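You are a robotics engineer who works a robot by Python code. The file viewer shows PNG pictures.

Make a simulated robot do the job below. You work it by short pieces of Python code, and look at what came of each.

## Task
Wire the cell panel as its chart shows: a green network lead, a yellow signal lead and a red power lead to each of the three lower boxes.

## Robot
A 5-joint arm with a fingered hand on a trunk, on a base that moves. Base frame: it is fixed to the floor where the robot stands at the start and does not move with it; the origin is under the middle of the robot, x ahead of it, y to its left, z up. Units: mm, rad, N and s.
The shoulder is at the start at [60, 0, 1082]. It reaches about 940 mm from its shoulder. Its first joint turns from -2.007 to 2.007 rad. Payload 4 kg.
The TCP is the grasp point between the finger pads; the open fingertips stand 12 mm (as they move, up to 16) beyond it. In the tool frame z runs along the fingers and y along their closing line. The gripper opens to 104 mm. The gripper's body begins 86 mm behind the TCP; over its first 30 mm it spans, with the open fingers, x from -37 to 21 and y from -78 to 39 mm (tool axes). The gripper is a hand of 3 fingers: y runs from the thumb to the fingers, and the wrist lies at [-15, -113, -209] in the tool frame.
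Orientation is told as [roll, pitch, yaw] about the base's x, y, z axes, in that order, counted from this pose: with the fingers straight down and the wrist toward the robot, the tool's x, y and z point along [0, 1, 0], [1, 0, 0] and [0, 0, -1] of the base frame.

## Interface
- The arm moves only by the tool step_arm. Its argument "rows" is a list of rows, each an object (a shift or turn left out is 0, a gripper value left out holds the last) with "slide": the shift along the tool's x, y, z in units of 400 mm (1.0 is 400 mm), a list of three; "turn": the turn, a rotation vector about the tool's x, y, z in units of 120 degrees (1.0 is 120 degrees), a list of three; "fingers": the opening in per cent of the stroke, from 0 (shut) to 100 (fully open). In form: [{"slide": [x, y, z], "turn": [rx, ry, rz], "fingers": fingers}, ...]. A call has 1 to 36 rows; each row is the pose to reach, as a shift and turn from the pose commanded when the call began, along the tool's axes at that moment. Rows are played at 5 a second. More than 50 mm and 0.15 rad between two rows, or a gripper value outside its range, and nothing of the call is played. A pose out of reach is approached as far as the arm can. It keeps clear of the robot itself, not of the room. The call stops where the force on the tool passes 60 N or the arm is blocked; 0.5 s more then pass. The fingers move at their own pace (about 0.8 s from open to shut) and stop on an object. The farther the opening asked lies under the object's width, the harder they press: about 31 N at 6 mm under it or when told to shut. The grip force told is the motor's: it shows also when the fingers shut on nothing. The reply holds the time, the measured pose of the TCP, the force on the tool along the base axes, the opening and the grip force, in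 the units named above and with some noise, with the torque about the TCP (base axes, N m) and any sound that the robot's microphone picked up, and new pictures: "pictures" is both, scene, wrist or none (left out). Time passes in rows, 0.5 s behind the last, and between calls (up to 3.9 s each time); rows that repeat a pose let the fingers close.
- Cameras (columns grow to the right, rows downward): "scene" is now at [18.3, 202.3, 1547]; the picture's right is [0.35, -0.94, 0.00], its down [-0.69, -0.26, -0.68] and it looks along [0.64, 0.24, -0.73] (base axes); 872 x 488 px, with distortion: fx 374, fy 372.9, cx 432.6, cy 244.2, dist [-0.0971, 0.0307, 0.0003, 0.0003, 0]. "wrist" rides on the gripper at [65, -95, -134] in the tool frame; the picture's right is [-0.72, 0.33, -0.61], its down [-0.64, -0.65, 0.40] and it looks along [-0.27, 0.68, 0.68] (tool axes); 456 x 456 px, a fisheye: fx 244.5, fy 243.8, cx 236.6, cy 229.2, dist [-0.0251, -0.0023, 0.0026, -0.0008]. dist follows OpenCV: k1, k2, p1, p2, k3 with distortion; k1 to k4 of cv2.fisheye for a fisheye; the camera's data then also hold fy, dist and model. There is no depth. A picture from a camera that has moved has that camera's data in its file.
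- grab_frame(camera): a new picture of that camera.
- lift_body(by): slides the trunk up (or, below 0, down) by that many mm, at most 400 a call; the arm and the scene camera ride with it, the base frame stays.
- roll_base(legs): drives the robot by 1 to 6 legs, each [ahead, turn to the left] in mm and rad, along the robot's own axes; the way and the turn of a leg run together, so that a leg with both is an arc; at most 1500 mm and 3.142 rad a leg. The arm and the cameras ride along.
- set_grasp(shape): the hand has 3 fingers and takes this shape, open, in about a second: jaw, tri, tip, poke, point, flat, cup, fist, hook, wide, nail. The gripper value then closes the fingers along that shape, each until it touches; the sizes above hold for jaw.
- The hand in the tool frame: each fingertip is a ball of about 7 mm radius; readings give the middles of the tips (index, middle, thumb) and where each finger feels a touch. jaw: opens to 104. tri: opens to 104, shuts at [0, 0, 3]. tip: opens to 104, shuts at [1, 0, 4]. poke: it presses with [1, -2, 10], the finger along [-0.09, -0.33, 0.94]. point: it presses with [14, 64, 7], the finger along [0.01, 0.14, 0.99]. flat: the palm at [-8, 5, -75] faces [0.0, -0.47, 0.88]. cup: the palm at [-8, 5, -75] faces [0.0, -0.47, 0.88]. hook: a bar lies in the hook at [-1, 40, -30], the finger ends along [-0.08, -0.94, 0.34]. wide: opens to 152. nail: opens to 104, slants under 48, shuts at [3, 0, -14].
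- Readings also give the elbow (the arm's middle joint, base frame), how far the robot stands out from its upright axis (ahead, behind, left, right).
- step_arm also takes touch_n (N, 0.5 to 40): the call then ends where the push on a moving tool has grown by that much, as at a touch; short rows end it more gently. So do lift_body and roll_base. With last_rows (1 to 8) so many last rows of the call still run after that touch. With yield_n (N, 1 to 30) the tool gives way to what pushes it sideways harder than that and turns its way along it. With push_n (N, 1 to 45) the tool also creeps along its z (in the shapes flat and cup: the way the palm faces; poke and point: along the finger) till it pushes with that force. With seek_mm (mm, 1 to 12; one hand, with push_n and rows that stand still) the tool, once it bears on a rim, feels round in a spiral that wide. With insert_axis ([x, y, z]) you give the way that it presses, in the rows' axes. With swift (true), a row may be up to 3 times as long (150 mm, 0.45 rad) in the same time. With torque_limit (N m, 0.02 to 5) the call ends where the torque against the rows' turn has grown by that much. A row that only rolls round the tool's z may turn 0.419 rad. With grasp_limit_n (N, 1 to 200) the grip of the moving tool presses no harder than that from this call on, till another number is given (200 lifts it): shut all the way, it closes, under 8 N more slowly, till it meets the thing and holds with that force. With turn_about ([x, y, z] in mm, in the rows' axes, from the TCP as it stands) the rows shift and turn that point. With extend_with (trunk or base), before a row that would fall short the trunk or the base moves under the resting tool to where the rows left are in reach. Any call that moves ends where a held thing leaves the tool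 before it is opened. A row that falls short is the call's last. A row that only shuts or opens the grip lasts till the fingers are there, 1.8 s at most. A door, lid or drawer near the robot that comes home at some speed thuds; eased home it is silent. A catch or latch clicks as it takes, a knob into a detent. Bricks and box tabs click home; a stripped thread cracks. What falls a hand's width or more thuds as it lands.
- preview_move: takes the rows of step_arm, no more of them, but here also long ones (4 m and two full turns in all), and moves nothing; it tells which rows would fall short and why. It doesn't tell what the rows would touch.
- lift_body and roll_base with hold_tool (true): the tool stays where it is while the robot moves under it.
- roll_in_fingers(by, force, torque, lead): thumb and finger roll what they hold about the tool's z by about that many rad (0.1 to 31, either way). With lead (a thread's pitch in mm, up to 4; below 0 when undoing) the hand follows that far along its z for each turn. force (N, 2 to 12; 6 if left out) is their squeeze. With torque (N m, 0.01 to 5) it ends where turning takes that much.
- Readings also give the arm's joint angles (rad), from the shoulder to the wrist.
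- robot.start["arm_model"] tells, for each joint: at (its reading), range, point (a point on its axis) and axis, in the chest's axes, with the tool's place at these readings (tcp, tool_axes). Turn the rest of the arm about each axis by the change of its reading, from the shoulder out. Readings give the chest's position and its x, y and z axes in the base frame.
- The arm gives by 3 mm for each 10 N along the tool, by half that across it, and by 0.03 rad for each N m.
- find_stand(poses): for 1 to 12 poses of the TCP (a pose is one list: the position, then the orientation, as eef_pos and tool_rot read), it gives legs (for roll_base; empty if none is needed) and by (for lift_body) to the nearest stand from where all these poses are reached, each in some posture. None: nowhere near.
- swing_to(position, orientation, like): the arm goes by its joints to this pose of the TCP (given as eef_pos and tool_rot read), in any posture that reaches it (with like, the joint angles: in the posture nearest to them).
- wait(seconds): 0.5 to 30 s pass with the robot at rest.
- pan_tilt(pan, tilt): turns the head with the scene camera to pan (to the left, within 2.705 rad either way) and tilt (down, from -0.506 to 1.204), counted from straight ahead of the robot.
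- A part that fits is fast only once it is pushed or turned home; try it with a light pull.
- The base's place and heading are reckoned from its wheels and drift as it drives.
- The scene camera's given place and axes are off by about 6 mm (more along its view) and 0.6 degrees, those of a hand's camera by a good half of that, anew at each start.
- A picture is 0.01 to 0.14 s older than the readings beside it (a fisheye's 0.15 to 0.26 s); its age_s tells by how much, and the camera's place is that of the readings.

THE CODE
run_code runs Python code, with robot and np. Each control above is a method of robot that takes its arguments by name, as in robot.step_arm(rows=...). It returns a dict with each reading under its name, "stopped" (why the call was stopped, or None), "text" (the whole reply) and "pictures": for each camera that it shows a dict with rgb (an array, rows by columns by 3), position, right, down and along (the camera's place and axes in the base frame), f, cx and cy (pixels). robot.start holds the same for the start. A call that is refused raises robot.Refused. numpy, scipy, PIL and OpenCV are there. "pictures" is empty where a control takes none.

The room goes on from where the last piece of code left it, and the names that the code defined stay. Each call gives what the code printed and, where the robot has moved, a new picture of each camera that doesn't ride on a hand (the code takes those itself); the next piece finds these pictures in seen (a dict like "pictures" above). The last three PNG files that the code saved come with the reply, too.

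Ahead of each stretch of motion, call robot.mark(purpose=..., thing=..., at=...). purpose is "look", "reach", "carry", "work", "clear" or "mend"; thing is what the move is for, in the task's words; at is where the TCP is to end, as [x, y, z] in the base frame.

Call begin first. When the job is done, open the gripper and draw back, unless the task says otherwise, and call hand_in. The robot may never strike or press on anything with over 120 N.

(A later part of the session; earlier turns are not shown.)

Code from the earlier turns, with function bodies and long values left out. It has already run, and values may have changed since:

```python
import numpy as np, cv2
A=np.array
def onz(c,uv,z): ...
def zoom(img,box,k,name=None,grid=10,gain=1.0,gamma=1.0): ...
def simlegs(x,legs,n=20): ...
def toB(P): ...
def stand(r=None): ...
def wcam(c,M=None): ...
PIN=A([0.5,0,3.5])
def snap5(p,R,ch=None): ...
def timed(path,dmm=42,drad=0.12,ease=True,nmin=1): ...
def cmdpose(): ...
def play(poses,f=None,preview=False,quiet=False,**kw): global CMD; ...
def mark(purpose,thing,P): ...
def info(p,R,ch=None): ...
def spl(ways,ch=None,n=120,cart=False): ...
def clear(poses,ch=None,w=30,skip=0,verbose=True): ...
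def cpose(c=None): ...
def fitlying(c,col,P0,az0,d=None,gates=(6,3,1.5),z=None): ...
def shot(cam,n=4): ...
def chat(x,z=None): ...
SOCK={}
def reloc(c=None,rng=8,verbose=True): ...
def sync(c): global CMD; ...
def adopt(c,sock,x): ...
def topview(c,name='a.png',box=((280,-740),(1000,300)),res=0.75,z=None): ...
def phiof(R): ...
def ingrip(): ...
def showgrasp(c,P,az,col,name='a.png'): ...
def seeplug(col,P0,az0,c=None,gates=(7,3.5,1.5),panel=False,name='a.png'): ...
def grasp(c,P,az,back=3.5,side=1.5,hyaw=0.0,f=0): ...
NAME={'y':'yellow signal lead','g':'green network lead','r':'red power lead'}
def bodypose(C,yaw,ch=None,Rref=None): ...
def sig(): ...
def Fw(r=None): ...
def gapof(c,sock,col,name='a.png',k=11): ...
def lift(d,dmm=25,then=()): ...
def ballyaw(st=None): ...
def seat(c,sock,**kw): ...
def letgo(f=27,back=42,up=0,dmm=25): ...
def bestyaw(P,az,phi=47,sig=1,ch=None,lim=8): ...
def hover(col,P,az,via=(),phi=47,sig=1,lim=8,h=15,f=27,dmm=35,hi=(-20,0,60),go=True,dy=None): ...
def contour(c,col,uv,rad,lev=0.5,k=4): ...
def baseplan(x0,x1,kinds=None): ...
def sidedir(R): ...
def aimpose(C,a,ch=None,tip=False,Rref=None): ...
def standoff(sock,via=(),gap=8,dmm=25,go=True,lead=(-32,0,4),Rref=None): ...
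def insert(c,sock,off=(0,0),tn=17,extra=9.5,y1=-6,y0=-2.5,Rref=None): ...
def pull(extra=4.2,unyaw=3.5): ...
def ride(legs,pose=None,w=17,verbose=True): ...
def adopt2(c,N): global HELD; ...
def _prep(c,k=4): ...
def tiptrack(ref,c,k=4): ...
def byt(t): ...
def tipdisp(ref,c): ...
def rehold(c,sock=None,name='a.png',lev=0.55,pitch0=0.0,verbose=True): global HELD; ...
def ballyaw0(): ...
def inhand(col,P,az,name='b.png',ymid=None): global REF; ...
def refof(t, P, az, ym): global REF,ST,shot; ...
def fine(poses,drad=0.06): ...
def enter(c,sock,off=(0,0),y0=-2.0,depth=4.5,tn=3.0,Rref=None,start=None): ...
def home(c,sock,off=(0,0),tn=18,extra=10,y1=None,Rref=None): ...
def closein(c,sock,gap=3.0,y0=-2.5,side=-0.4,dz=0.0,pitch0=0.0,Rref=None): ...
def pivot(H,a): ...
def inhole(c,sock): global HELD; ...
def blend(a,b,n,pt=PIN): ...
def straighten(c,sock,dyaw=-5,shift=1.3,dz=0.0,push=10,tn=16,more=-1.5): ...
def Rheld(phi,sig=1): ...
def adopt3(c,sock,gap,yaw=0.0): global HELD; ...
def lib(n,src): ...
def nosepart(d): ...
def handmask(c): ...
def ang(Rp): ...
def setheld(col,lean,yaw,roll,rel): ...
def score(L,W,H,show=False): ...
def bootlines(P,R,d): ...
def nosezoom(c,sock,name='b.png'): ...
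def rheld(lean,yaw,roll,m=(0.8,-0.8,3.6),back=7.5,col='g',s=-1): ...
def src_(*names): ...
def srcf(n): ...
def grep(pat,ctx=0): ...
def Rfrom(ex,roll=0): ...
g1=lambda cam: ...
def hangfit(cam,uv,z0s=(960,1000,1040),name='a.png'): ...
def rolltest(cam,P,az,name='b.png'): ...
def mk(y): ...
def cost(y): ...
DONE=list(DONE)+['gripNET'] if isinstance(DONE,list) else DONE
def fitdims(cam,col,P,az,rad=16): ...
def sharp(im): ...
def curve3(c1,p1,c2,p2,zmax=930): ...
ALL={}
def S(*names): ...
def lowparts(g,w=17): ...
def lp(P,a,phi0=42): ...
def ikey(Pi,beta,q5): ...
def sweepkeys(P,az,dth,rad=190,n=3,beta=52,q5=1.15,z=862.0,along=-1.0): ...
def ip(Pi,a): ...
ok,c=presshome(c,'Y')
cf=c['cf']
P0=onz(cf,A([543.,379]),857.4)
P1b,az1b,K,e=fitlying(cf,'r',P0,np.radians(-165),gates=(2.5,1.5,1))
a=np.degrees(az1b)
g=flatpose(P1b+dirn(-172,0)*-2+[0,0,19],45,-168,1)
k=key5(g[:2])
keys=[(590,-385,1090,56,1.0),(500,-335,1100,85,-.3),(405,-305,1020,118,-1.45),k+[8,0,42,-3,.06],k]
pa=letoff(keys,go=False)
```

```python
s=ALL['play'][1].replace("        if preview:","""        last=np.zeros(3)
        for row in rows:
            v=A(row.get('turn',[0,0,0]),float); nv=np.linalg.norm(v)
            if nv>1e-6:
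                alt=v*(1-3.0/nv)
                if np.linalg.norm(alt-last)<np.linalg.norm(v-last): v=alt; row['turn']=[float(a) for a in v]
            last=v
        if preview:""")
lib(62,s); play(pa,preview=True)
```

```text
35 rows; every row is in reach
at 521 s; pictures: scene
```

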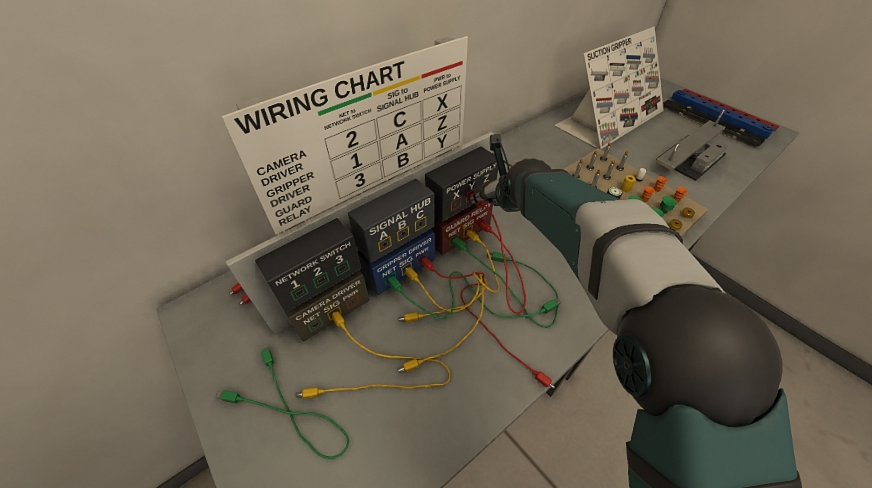

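```python
s=open('lib60.py').read().replace("return play([e,e]+pa,f=[0,f]+[f]*len(pa),grasp_limit_n=200)","n=2 if len(pa)!=35 else 1; return play([e]*n+pa,f=[0,f][-n:]+[f]*len(pa),grasp_limit_n=200)"); lib(60,s)
letoff(keys); mark('reach',NAME['r'],P1b)
c,P,az=seeplug('r',P1b,-172.7)
cs=shot('scene',n=4); zoom(cs,(330,140,640,420),4,'b.png',20,gain=1.4)
```

```text
clear {'table': (19.4, 33, 1), 'boxes': (37.4, 0, 1)} qmargin 0.14 reach 0.927
35 rows
t 529.0 pinch [ 343.4 -295.3  873.9] F [ 0.3 -0.1 -0.2] M [0.03 0.02 0.03] w 25.8 g 0.1 tips [[0.8, 21.1, 5.5], [-8.8, -4.1, -47.9], [-0.2, -22.0, 2.3]] stop None
    joints allow a turn about the tool's z of: [0.0, 0.0]
    stops so far: 1
    err to aim [-1.4 -1.1 -2.5] [-0.23 -0.26 -0.01]
plug [ 343.5 -294.3  857.4] az -175.0 n 70 e 0.31 pinch rel [ 0.5  0.  15.8] phi 44.9 hand az -166.0
at 529 s; pictures: scene, a.png, b.png
```

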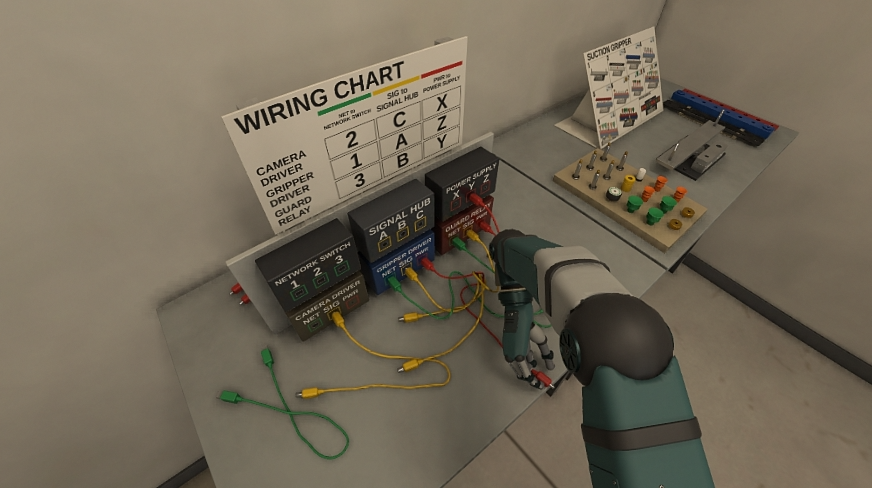

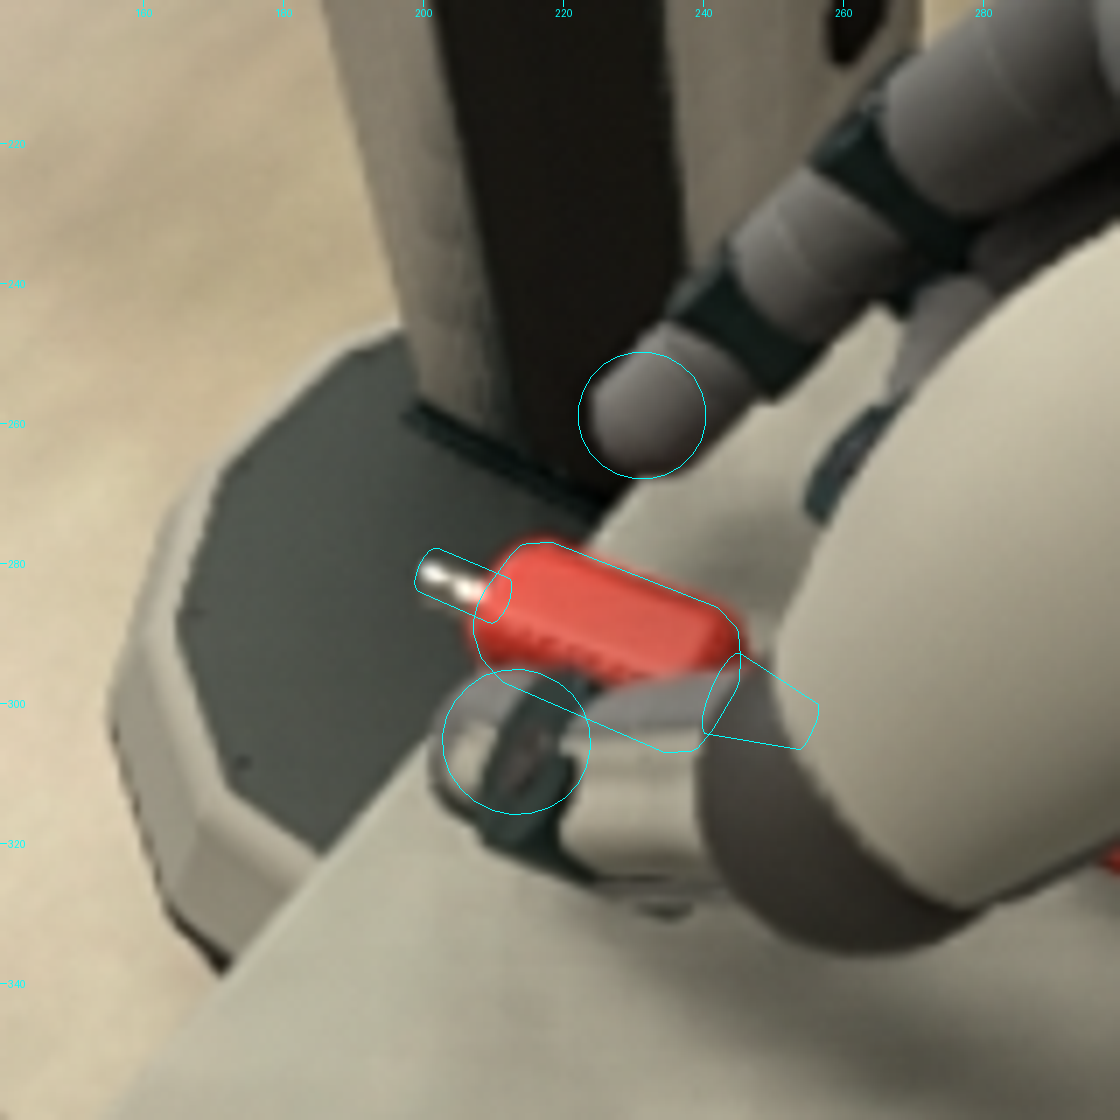

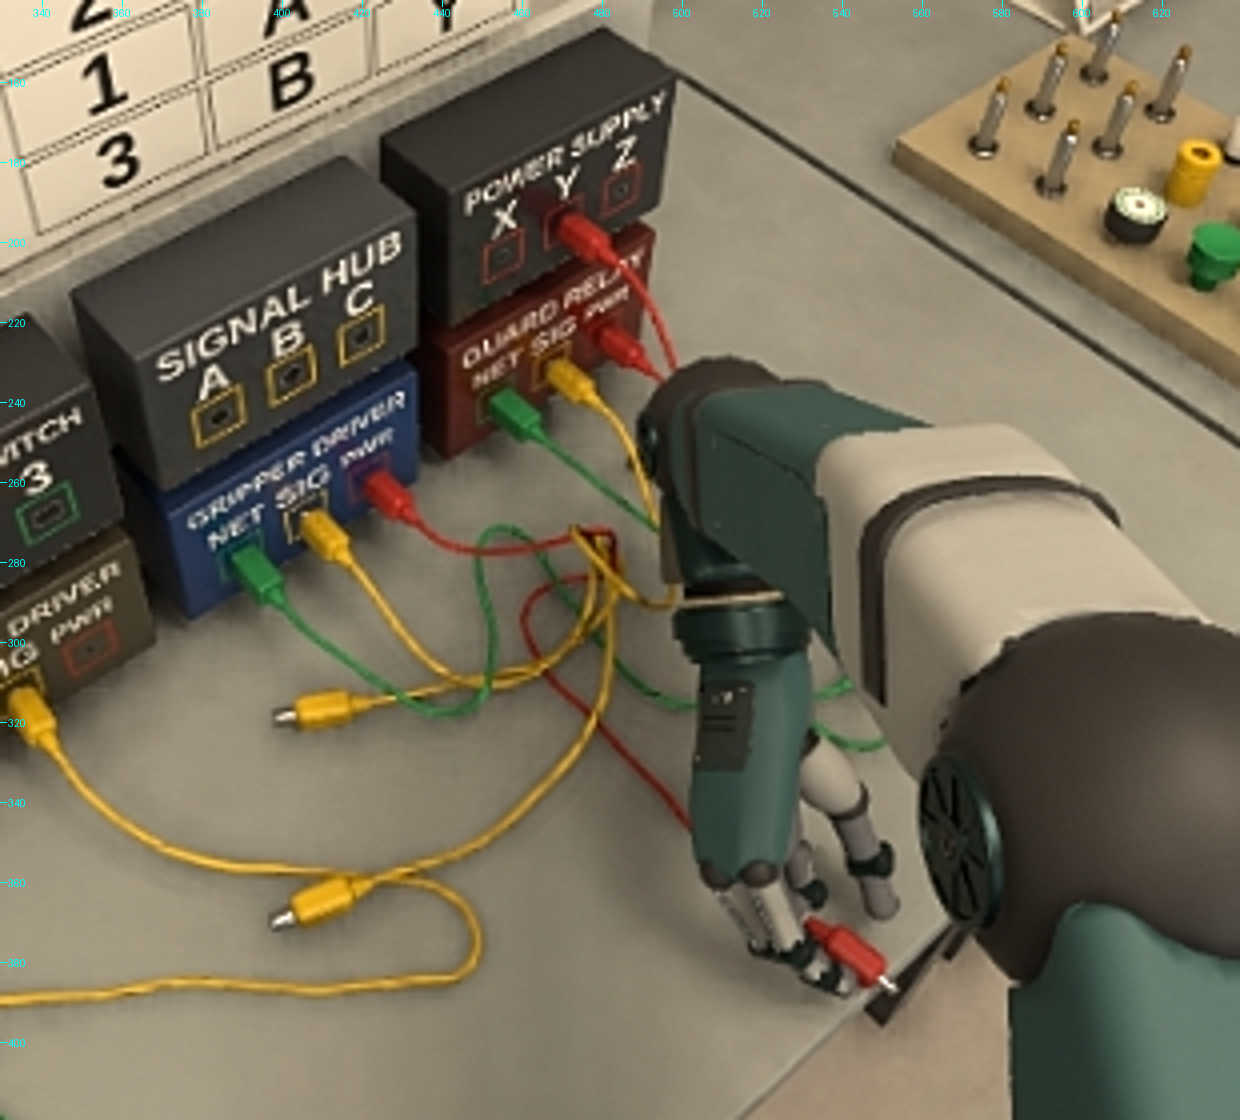

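```python
sync(c); a0=np.degrees(az); e=dirn(a0,0); n=dirn(a0+90,0); B=A([P[0],P[1],861.6])
fl=lambda Pp:flatpose(Pp,45,-166,1)[:2]
way=[fl(B+e*3+[0,0,5]),fl(B+e*4+n*3),fl(B+e*4.5+n*12),fl(B+e*3.5+n*19),fl(B-e*2.2+n*16)]
pa=timed(spl([cmdpose()]+way,cart=True),dmm=5.5,drad=.06,ease=False); g=way[-1]; pa+=[(g[0]-[0,0,z],g[1]) for z in (1,2,2.9,3.8,4.7)]; clear(pa,w=27); print(len(pa))
r=play(pa,f=27,touch_n=2.0); c,P,az=seeplug('r',P+n*12,a0+7)
```

```text
clear {'table': (-0.1, 11, 0)} qmargin 0.14 reach 0.900
12
t 531.7 pinch [ 346.9 -312.   860.2] F [ 0.2 -0.2  0.7] M [-0.02  0.03 -0.01] w 25.8 g 0.1 tips [[0.8, 21.1, 5.5], [-8.8, -4.1, -47.9], [-0.2, -22.0, 2.3]] stop None
    joints allow a turn about the tool's z of: [0.0, 0.0]
    stops so far: 1
    err to aim [-0.2 -1.9  3.2] [-0.01  0.33 -0.08]
plug [ 344.6 -306.5  857.4] az -166.9 n 110 e 0.38 pinch rel [-0.4  4.2  2.3] phi 45.2 hand az -167.4
at 532 s; pictures: scene, a.png
```

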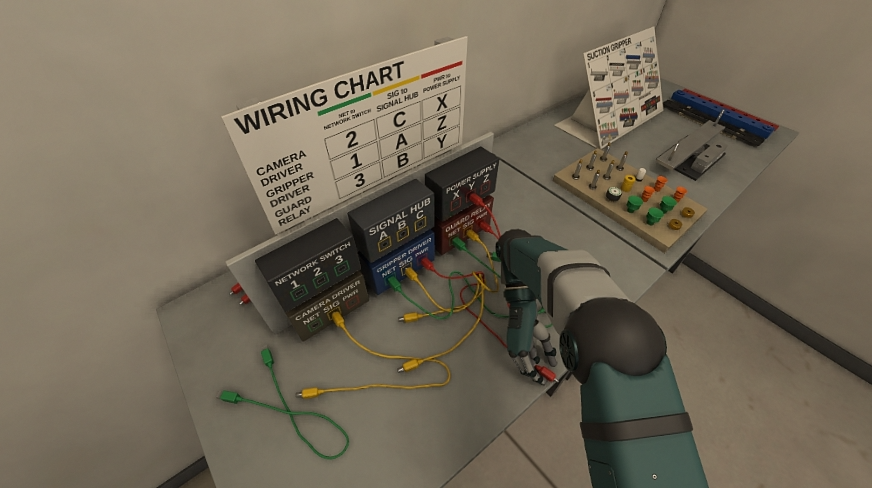

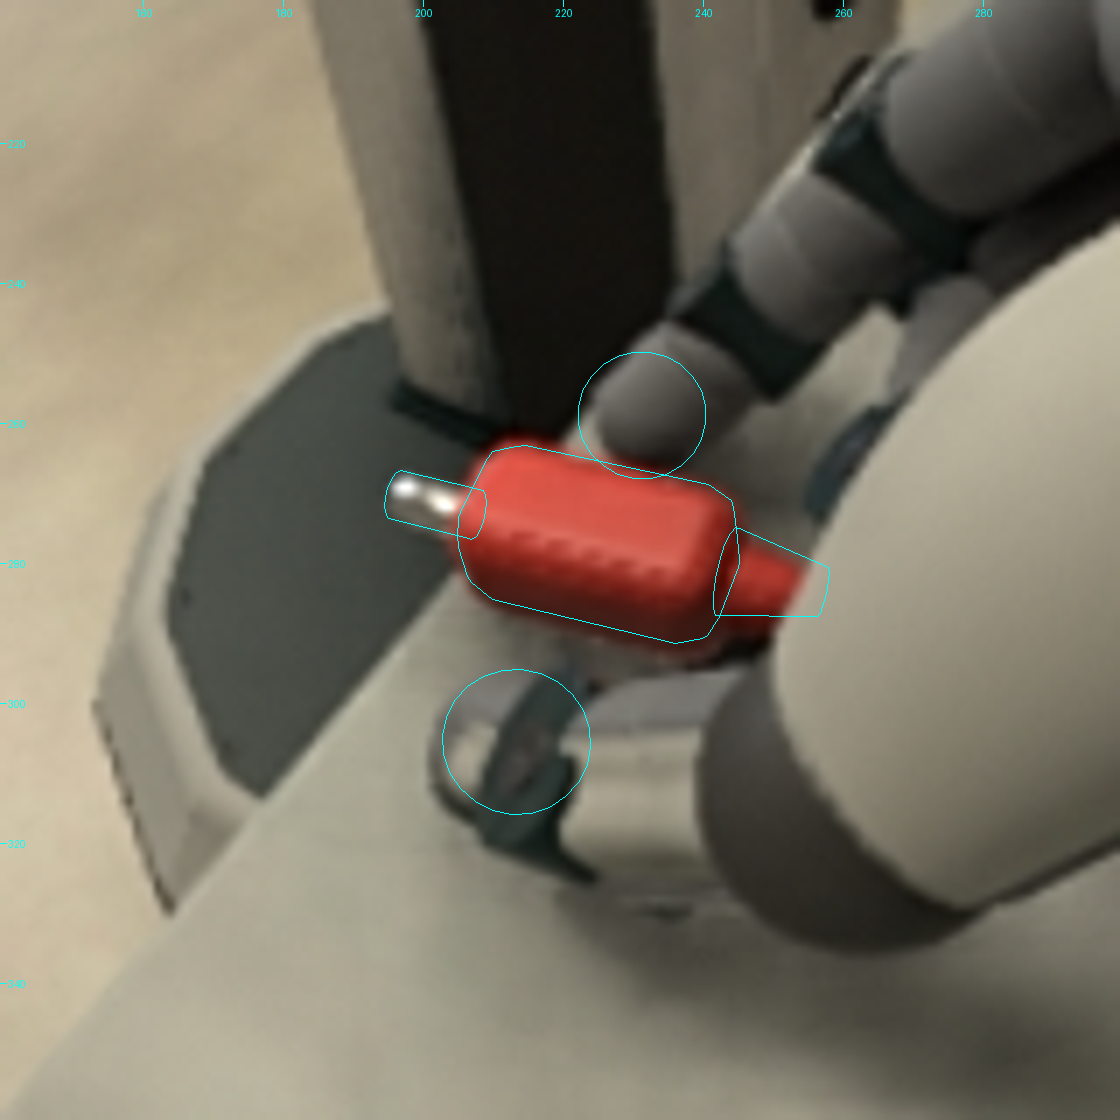

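```python
p,R=cmdpose(); e=dirn(-167,0); n=dirn(-77,0)
pa=[snap5(p-e*1.6*min(1,t)-n*2.0*min(1,t)-[0,0,z],R) for t,z in ((.5,.4),(1,1),(1,1.8),(1,2.6),(1,3.4))]
r=play(pa,f=27,touch_n=1.8); p,R=cmdpose(); play([(p+[0,0,.2],R)]*3,f=0,grasp_limit_n=200)
c=shot('wrist'); c['fix']=wcam(c); c['tool']=cpose(c); Q2,Rq2=fit3([c['fix']],'r',P+n*2,-167,0,rolls=(0,))
p,R=c['tool']; print('pinch rel',(Rfrom(Rq2[:,0],0).T@(p+R@PIN-Q2)).round(1),'yaw off %.1f'%np.degrees(np.arcsin(R[:,1]@Rq2[:,0])),(p+R@PIN).round(1),leanof(R,1))
```

```text
t 532.9 pinch [ 347.7 -309.1  858.7] F [ 0.2 -0.2  0.7] M [-0.02  0.06  0.01] w 30.3 g 0.0 tips [[-0.6, 21.0, 2.7], [-8.8, -3.8, -47.0], [-0.2, -22.0, 2.3]] stop stopped in row 3: the force on the tool changed by as much as was asked; the commanded pose now lies on the row's line, as far along as the tool got
    touch: [-, -, [-5.4, -23.7, 12.3]]
    joints allow a turn about the tool's z of: [0.0, 0.0]
    stops so far: 1
    stopped in row 3: the force on the tool changed by as much as was asked; the commanded pose now lies on the row's line, as far along as the tool got
    err to aim [-0.5 -1.3  5.1] [ 0.02  0.16 -0.14]
t 534.8 pinch [ 347.3 -306.9  859.4] F [ 0.4  0.3 -0.3] M [ 0.02 -0.02  0.  ] w 10.1 g 14.0 tips [[-0.1, 11.7, 3.9], [-8.8, -2.6, -55.2], [-0.3, -12.7, 2.9]] stop None
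    mean force: [0.26, 0.01, -0.2]
    touch: [[1.2, 8.8, 4.1], -, [-0.2, -8.1, 3.0]]
    joints allow a turn about the tool's z of: [0.0, 0.0]
    stops so far: 1
    err to aim [-0.3  2.2  0.5] [0. 0. 0.]
roll0 0 score -11.8 [ 345.6 -309.2  858.3] [-164.     4.3   -3.3] [77] [0.07]
pinch rel [-1.3 -0.3  0.1] yaw off -3.3 [ 346.7 -308.6  858.3] 45.24608008681706
at 535 s; pictures: scene, a.png
```

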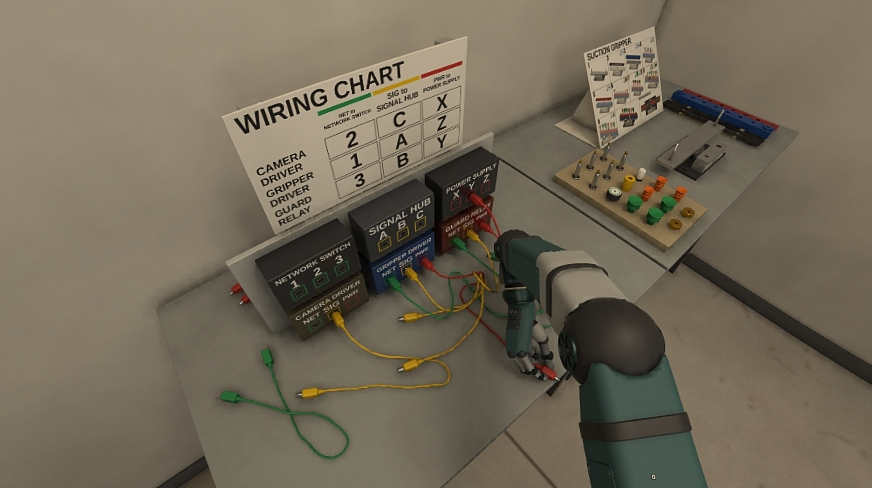

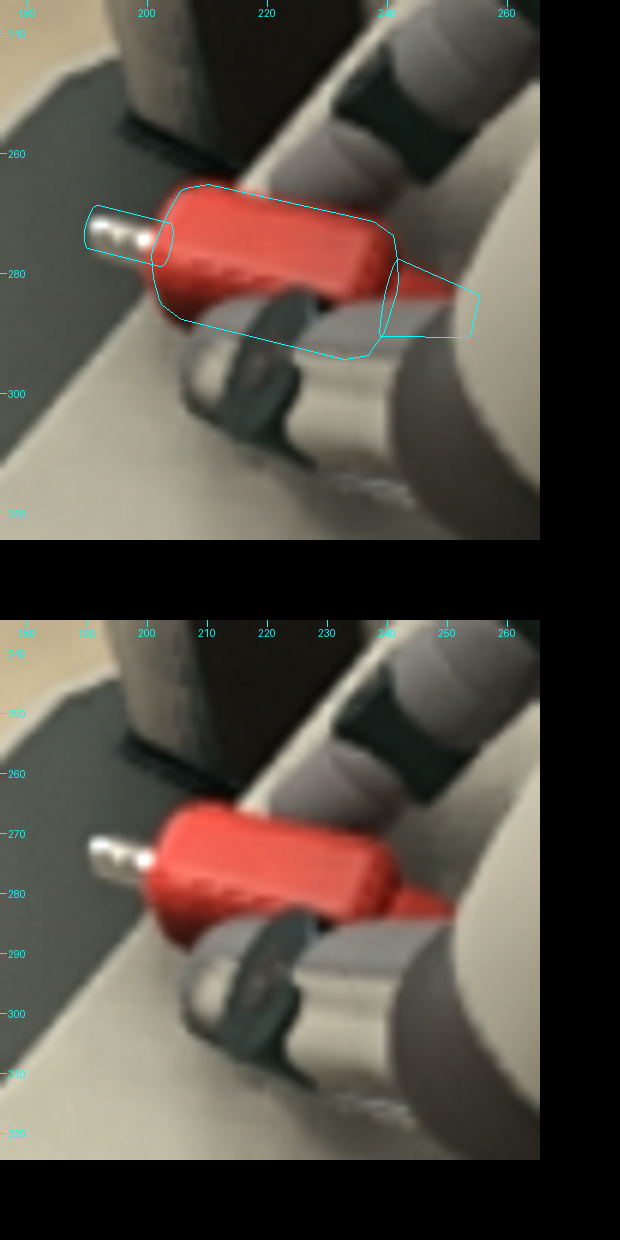

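```python
p,R=c['tool']; Rr_=Rfrom(dirn(-166,0),0)
HELD=dict(col='r',P=R.T@(A([345.3,-309.2,857.5])-p),R=R.T@Rr_); print(heldinfo()); HELD['by']=0.; REF=dict(HELD,c=c)
sync(c); k0=key5()
keys=[k0+[6,2,24,-2,.05],(400,-265,945,122,-1.45),(468,-228,985,95,-.6),(540,-255,1008,68,.35),(575,-340,1030,52,1.0)]
pa=timed(path5(keys),dmm=35,drad=.133); b,qm,rm=clear(pa,w=17); print(len(pa))
for p_,R_ in pa[::4]+pa[-1:]: print((p_+R_@PIN).round(),plugdir(R_),round(np.linalg.norm(p_-[555,-297,855])))
assert qm>.05
mark('carry',NAME['r'],SOCK['Z']-[16,0,0]); play(pa,f=0)
cs=shot('scene',n=4); zoom(cs,(330,140,640,420),4,'b.png',20,gain=1.4); c=reloc(); zoom(c['fix'],(0,0,456,456),2.5 if 0 else 3,'a.png',20,gain=1.3)
```

```text
lean 45.2 yaw 1.2 roll 0.1 pinch rel [-1.5 -0.3  0.8]
clear {'table': (12.8, 0, 0)} qmargin 0.14 reach 0.896
29
[ 349. -308.  870.] [-166.5    0.1 -165.4] 204
[ 385. -277.  931.] [-178.5   -0.8 -152.9] 185
[ 424. -247.  963.] [ 162.8  -11.8 -152.8] 176
[ 463. -228.  983.] [ 139.4  -27.2 -170.6] 172
[ 499. -233.  995.] [107.6 -38.1 149. ] 165
[ 533. -250. 1005.] [ 70.1 -37.6  94.6] 162
[ 559. -287. 1018.] [ 38.3 -25.6  52. ] 167
[ 575. -340. 1030.] [ 18.5 -12.7  31.1] 184
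[ 575. -340. 1030.] [ 18.5 -12.7  31.1] 184
t 541.0 pinch [ 575.5 -339.4 1029.7] F [ 0.1 -0.5 -0.4] M [-0.02 -0.02  0.01] w 10.9 g 13.5 tips [[-0.1, 11.7, 3.9], [-9.1, -2.9, -58.5], [1.3, -13.6, 3.0]] stop None
    touch: [[1.1, 8.1, 3.9], -, [0.9, -8.7, 3.1]]
    joints allow a turn about the tool's z of: [0.0, 0.0]
    stops so far: 1
    err to aim [ 0.5  0.6 -0.3] [-0.19 -0.21  0.02]
panel n 169 med px 0.04 shift [-0.6 -0.2  0.3] rot [-0.13  0.07  0.16] sd [0.39 0.31 0.25]
at 542 s; pictures: scene, b.png, a.png
```

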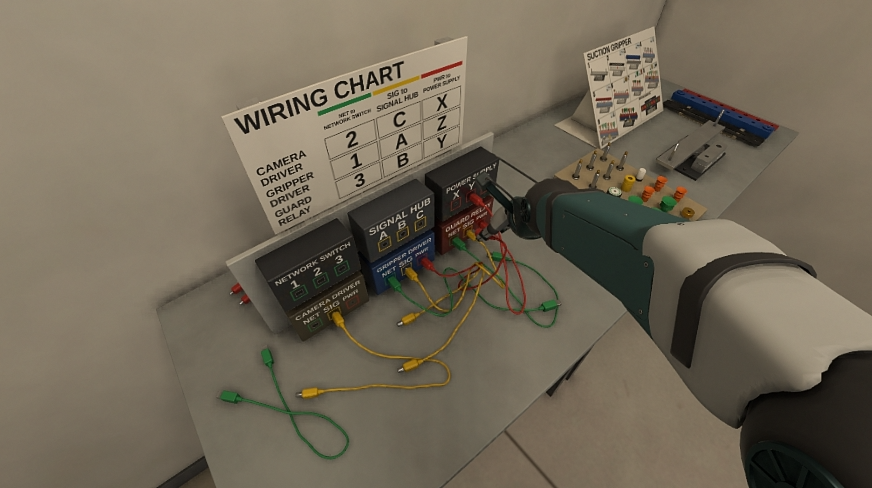

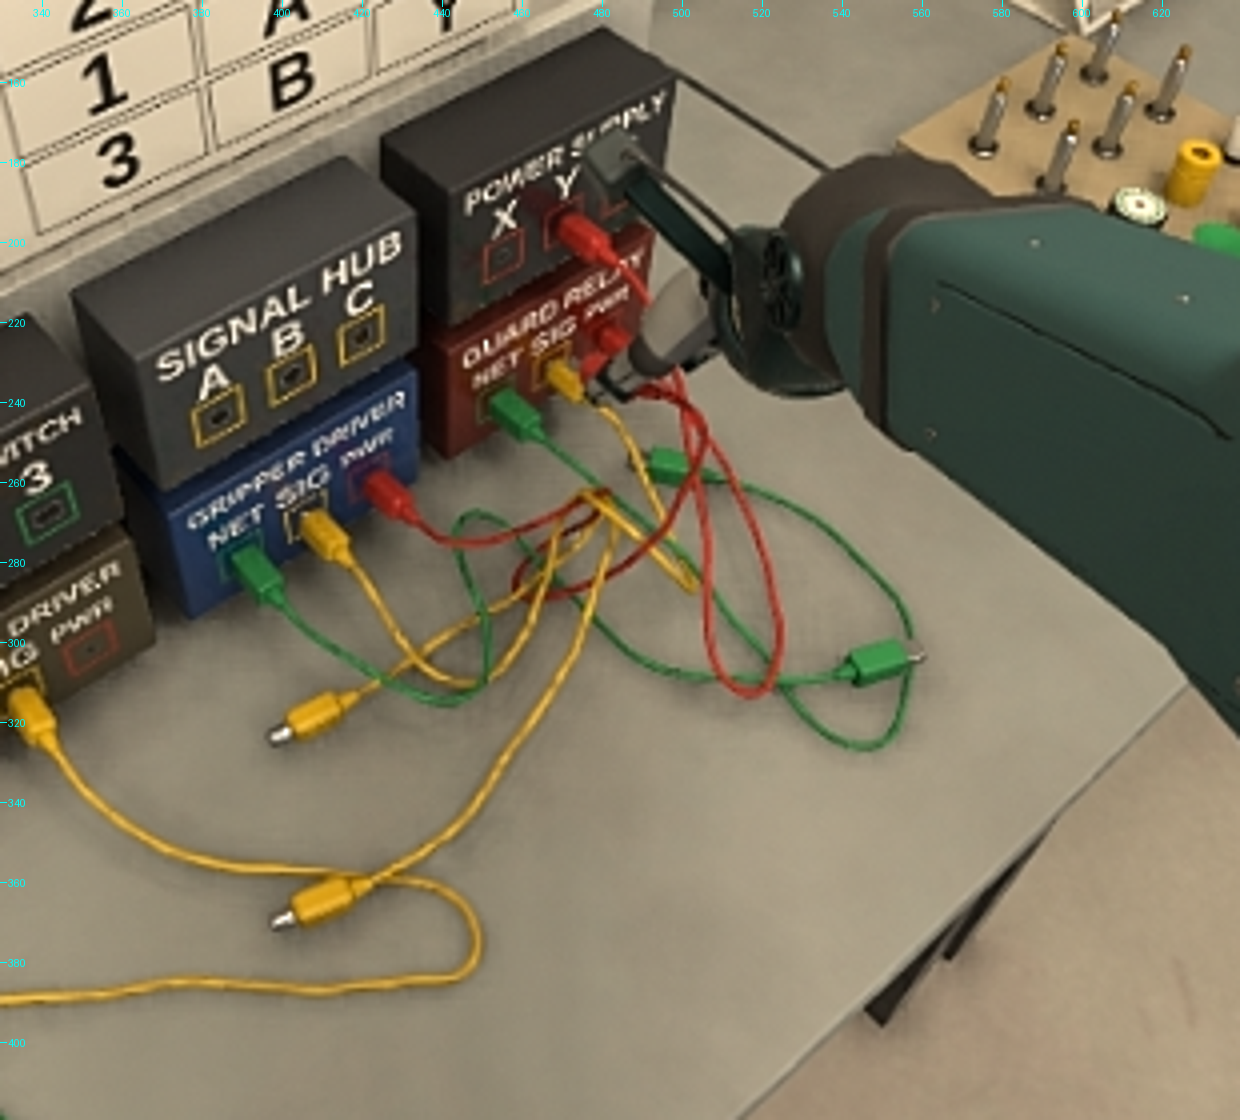

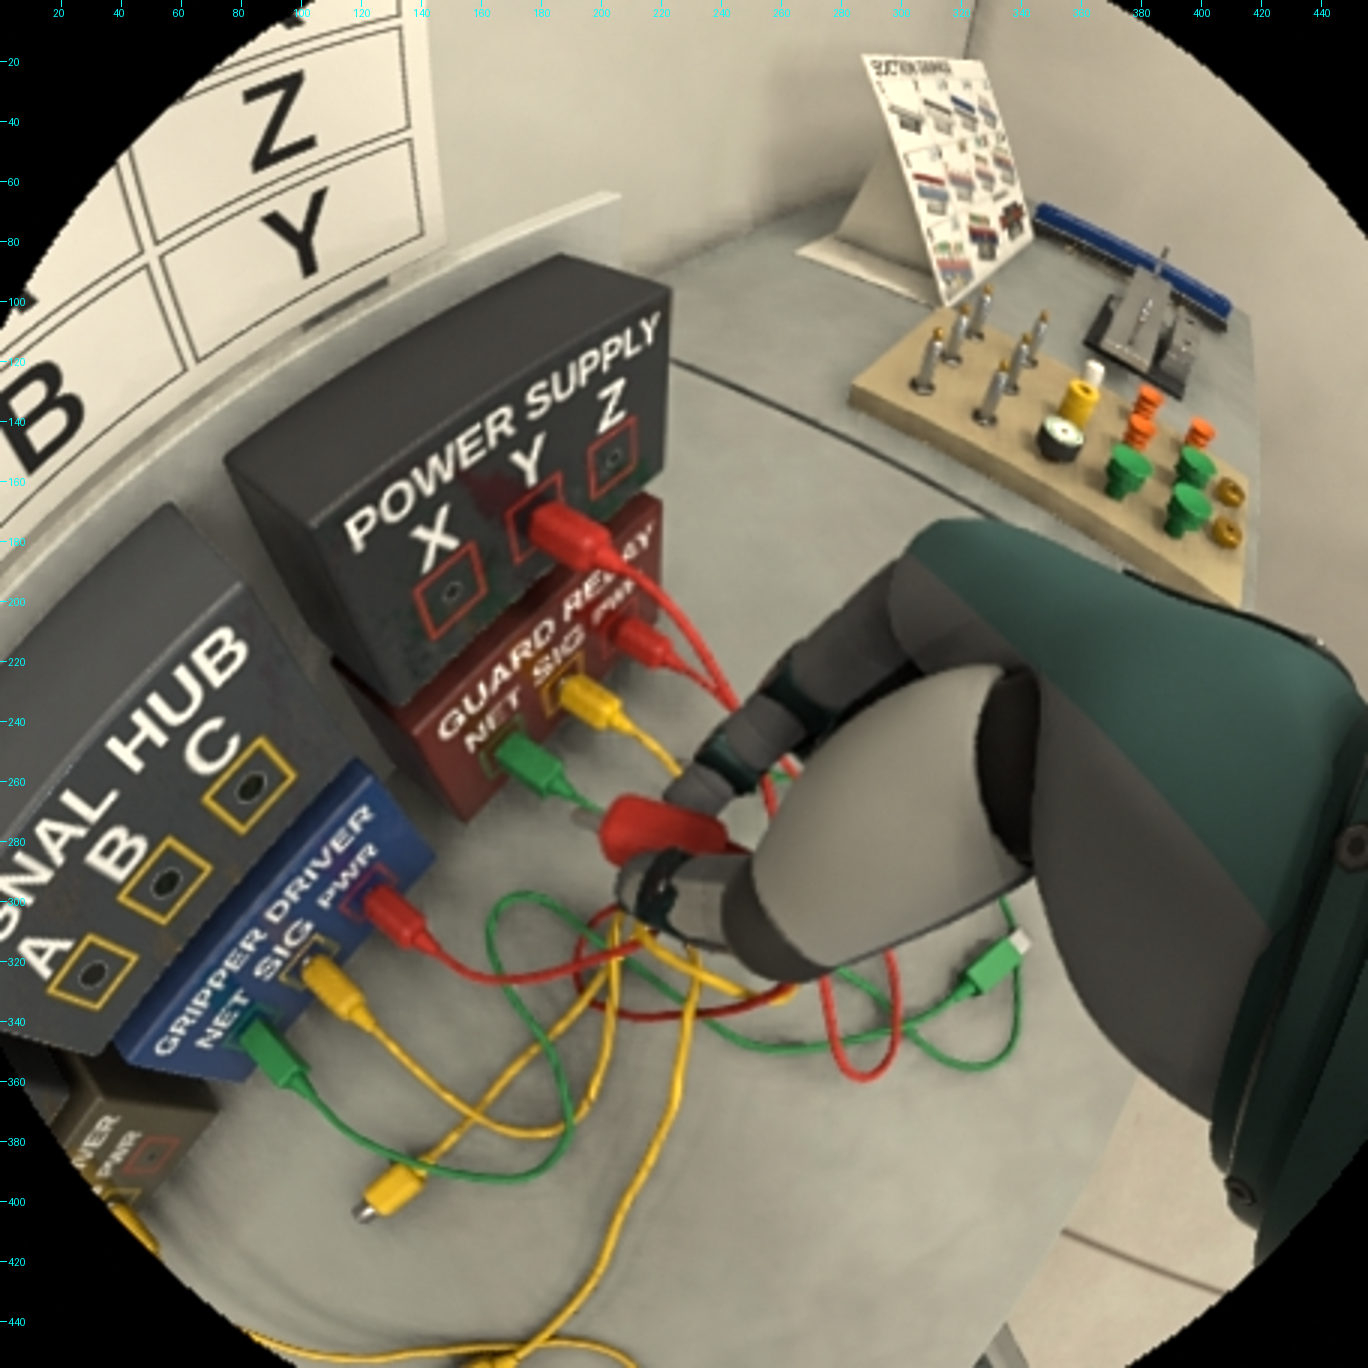

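```python
sync(c); refitr(c,None,sp=3,sy=4,y=padmid(c),yaws=(0,))
pa=tosock('Z',[(598,-415,1042,47,1.22),(615,-462,1026,45,1.35)],gap=7,yaw=-1,lead=(-26,-1,2),dmm=24,drad=.11,go=False); print([(a+b@PIN).round().tolist() for a,b in pa])
play(pa,f=0); c=see2('Z',sy=4,sp=6)
```

```text
held: lean 44.4 yaw -1.5 roll -3.0 pinch rel [-2.3 -0.2  0.5] n 84/266 e 0.17 
clear {'boxes': (21.3, 9, 0)} qmargin 0.75 reach 0.870
10 rows; roll 19.3 [ 658.25 -459.39 1007.41   45.61    1.3 ]
[[577.0, -349.0, 1033.0], [582.0, -364.0, 1037.0], [588.0, -385.0, 1041.0], [595.0, -406.0, 1042.0], [601.0, -427.0, 1041.0], [607.0, -448.0, 1035.0], [617.0, -462.0, 1024.0], [634.0, -461.0, 1011.0], [651.0, -460.0, 1008.0], [658.0, -459.0, 1007.0]]
t 544.0 pinch [ 660.5 -455.5 1008.2] F [ 0.   0.4 -0.6] M [ 0.02 -0.01  0.01] w 10.7 g 14.0 tips [[-0.1, 11.7, 3.9], [-9.1, -2.9, -58.5], [1.3, -13.6, 3.0]] stop None
    touch: [[1.5, 7.6, 3.7], -, [1.2, -7.8, 2.9]]
    joints allow a turn about the tool's z of: [0.0, 0.0]
    stops so far: 1
    err to aim [2.2 3.9 0.8] [ 0.08 -0.44 -0.05]
scene shift px [0.1 0.3] score 5.6
n 87/156 53/214 [0.22 0.02]
Z nose [-4.   3.2  3.4] yaw,pitch,roll [ 0.1  4.7 22.8] | lean 40.2 yaw 0.7 roll -6.5 pinch rel [-2.1 -0.1  0.4]
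at 546 s; pictures: scene, a.png
```

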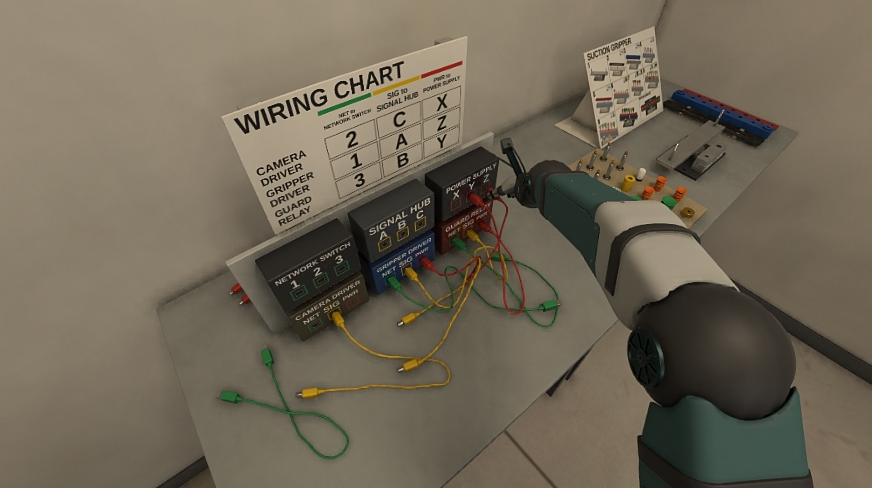

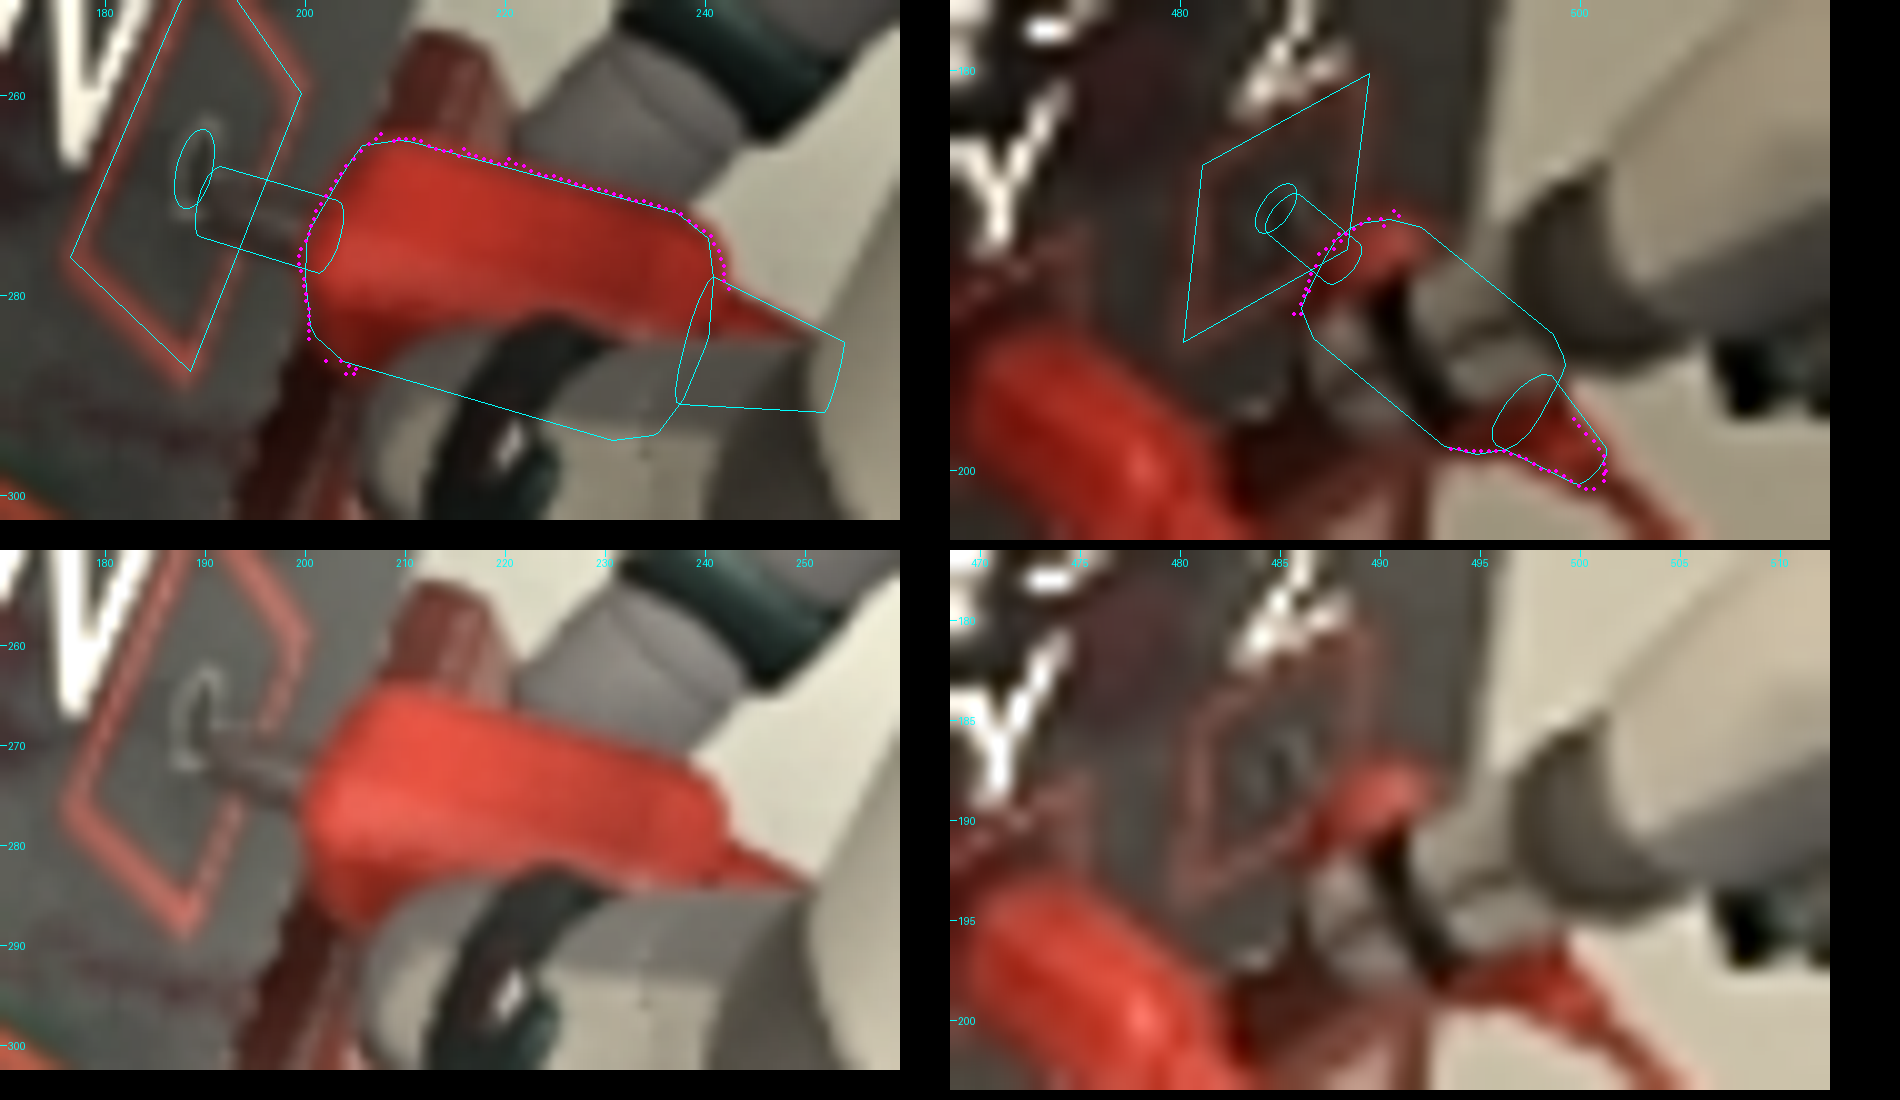

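```python
square(c,'Z',gap=3.2,yaw=-1.5,pitch=0,off=(0,-.5)); c=see2('Z',sy=2.5,sp=3,starts=(0,))
```

```text
clear {'boxes': (17.0, 3, 1)} qmargin 0.99 reach 0.904
4 rows; roll 27.6 hand turns [ 4.8  4.7 -1.4]
t 547.1 pinch [ 660.7 -459.4 1006.4] F [ 0.  -0.3  0. ] M [-0.01  0.06  0.  ] w 10.6 g 13.4 tips [[0.2, 12.3, 4.0], [-9.1, -2.9, -58.5], [1.3, -13.6, 3.0]] stop None
    touch: [[0.5, 7.6, 4.4], -, [0.9, -8.1, 3.1]]
    joints allow a turn about the tool's z of: [0.0, 0.0]
    stops so far: 1
    err to aim [-1.4 -0.3 -0.3] [ 0.03 -0.03 -0.06]
scene shift px [-0.2  0.3] score 5.6
n 90/194 38/188 [ 0.24 -0.09]
Z nose [-5.2 -0.1 -0.9] yaw,pitch,roll [-1.8  0.  29. ] | lean 40.0 yaw 0.6 roll -7.8 pinch rel [-2.  -0.1  0.5]
at 548 s; pictures: scene, a.png
```

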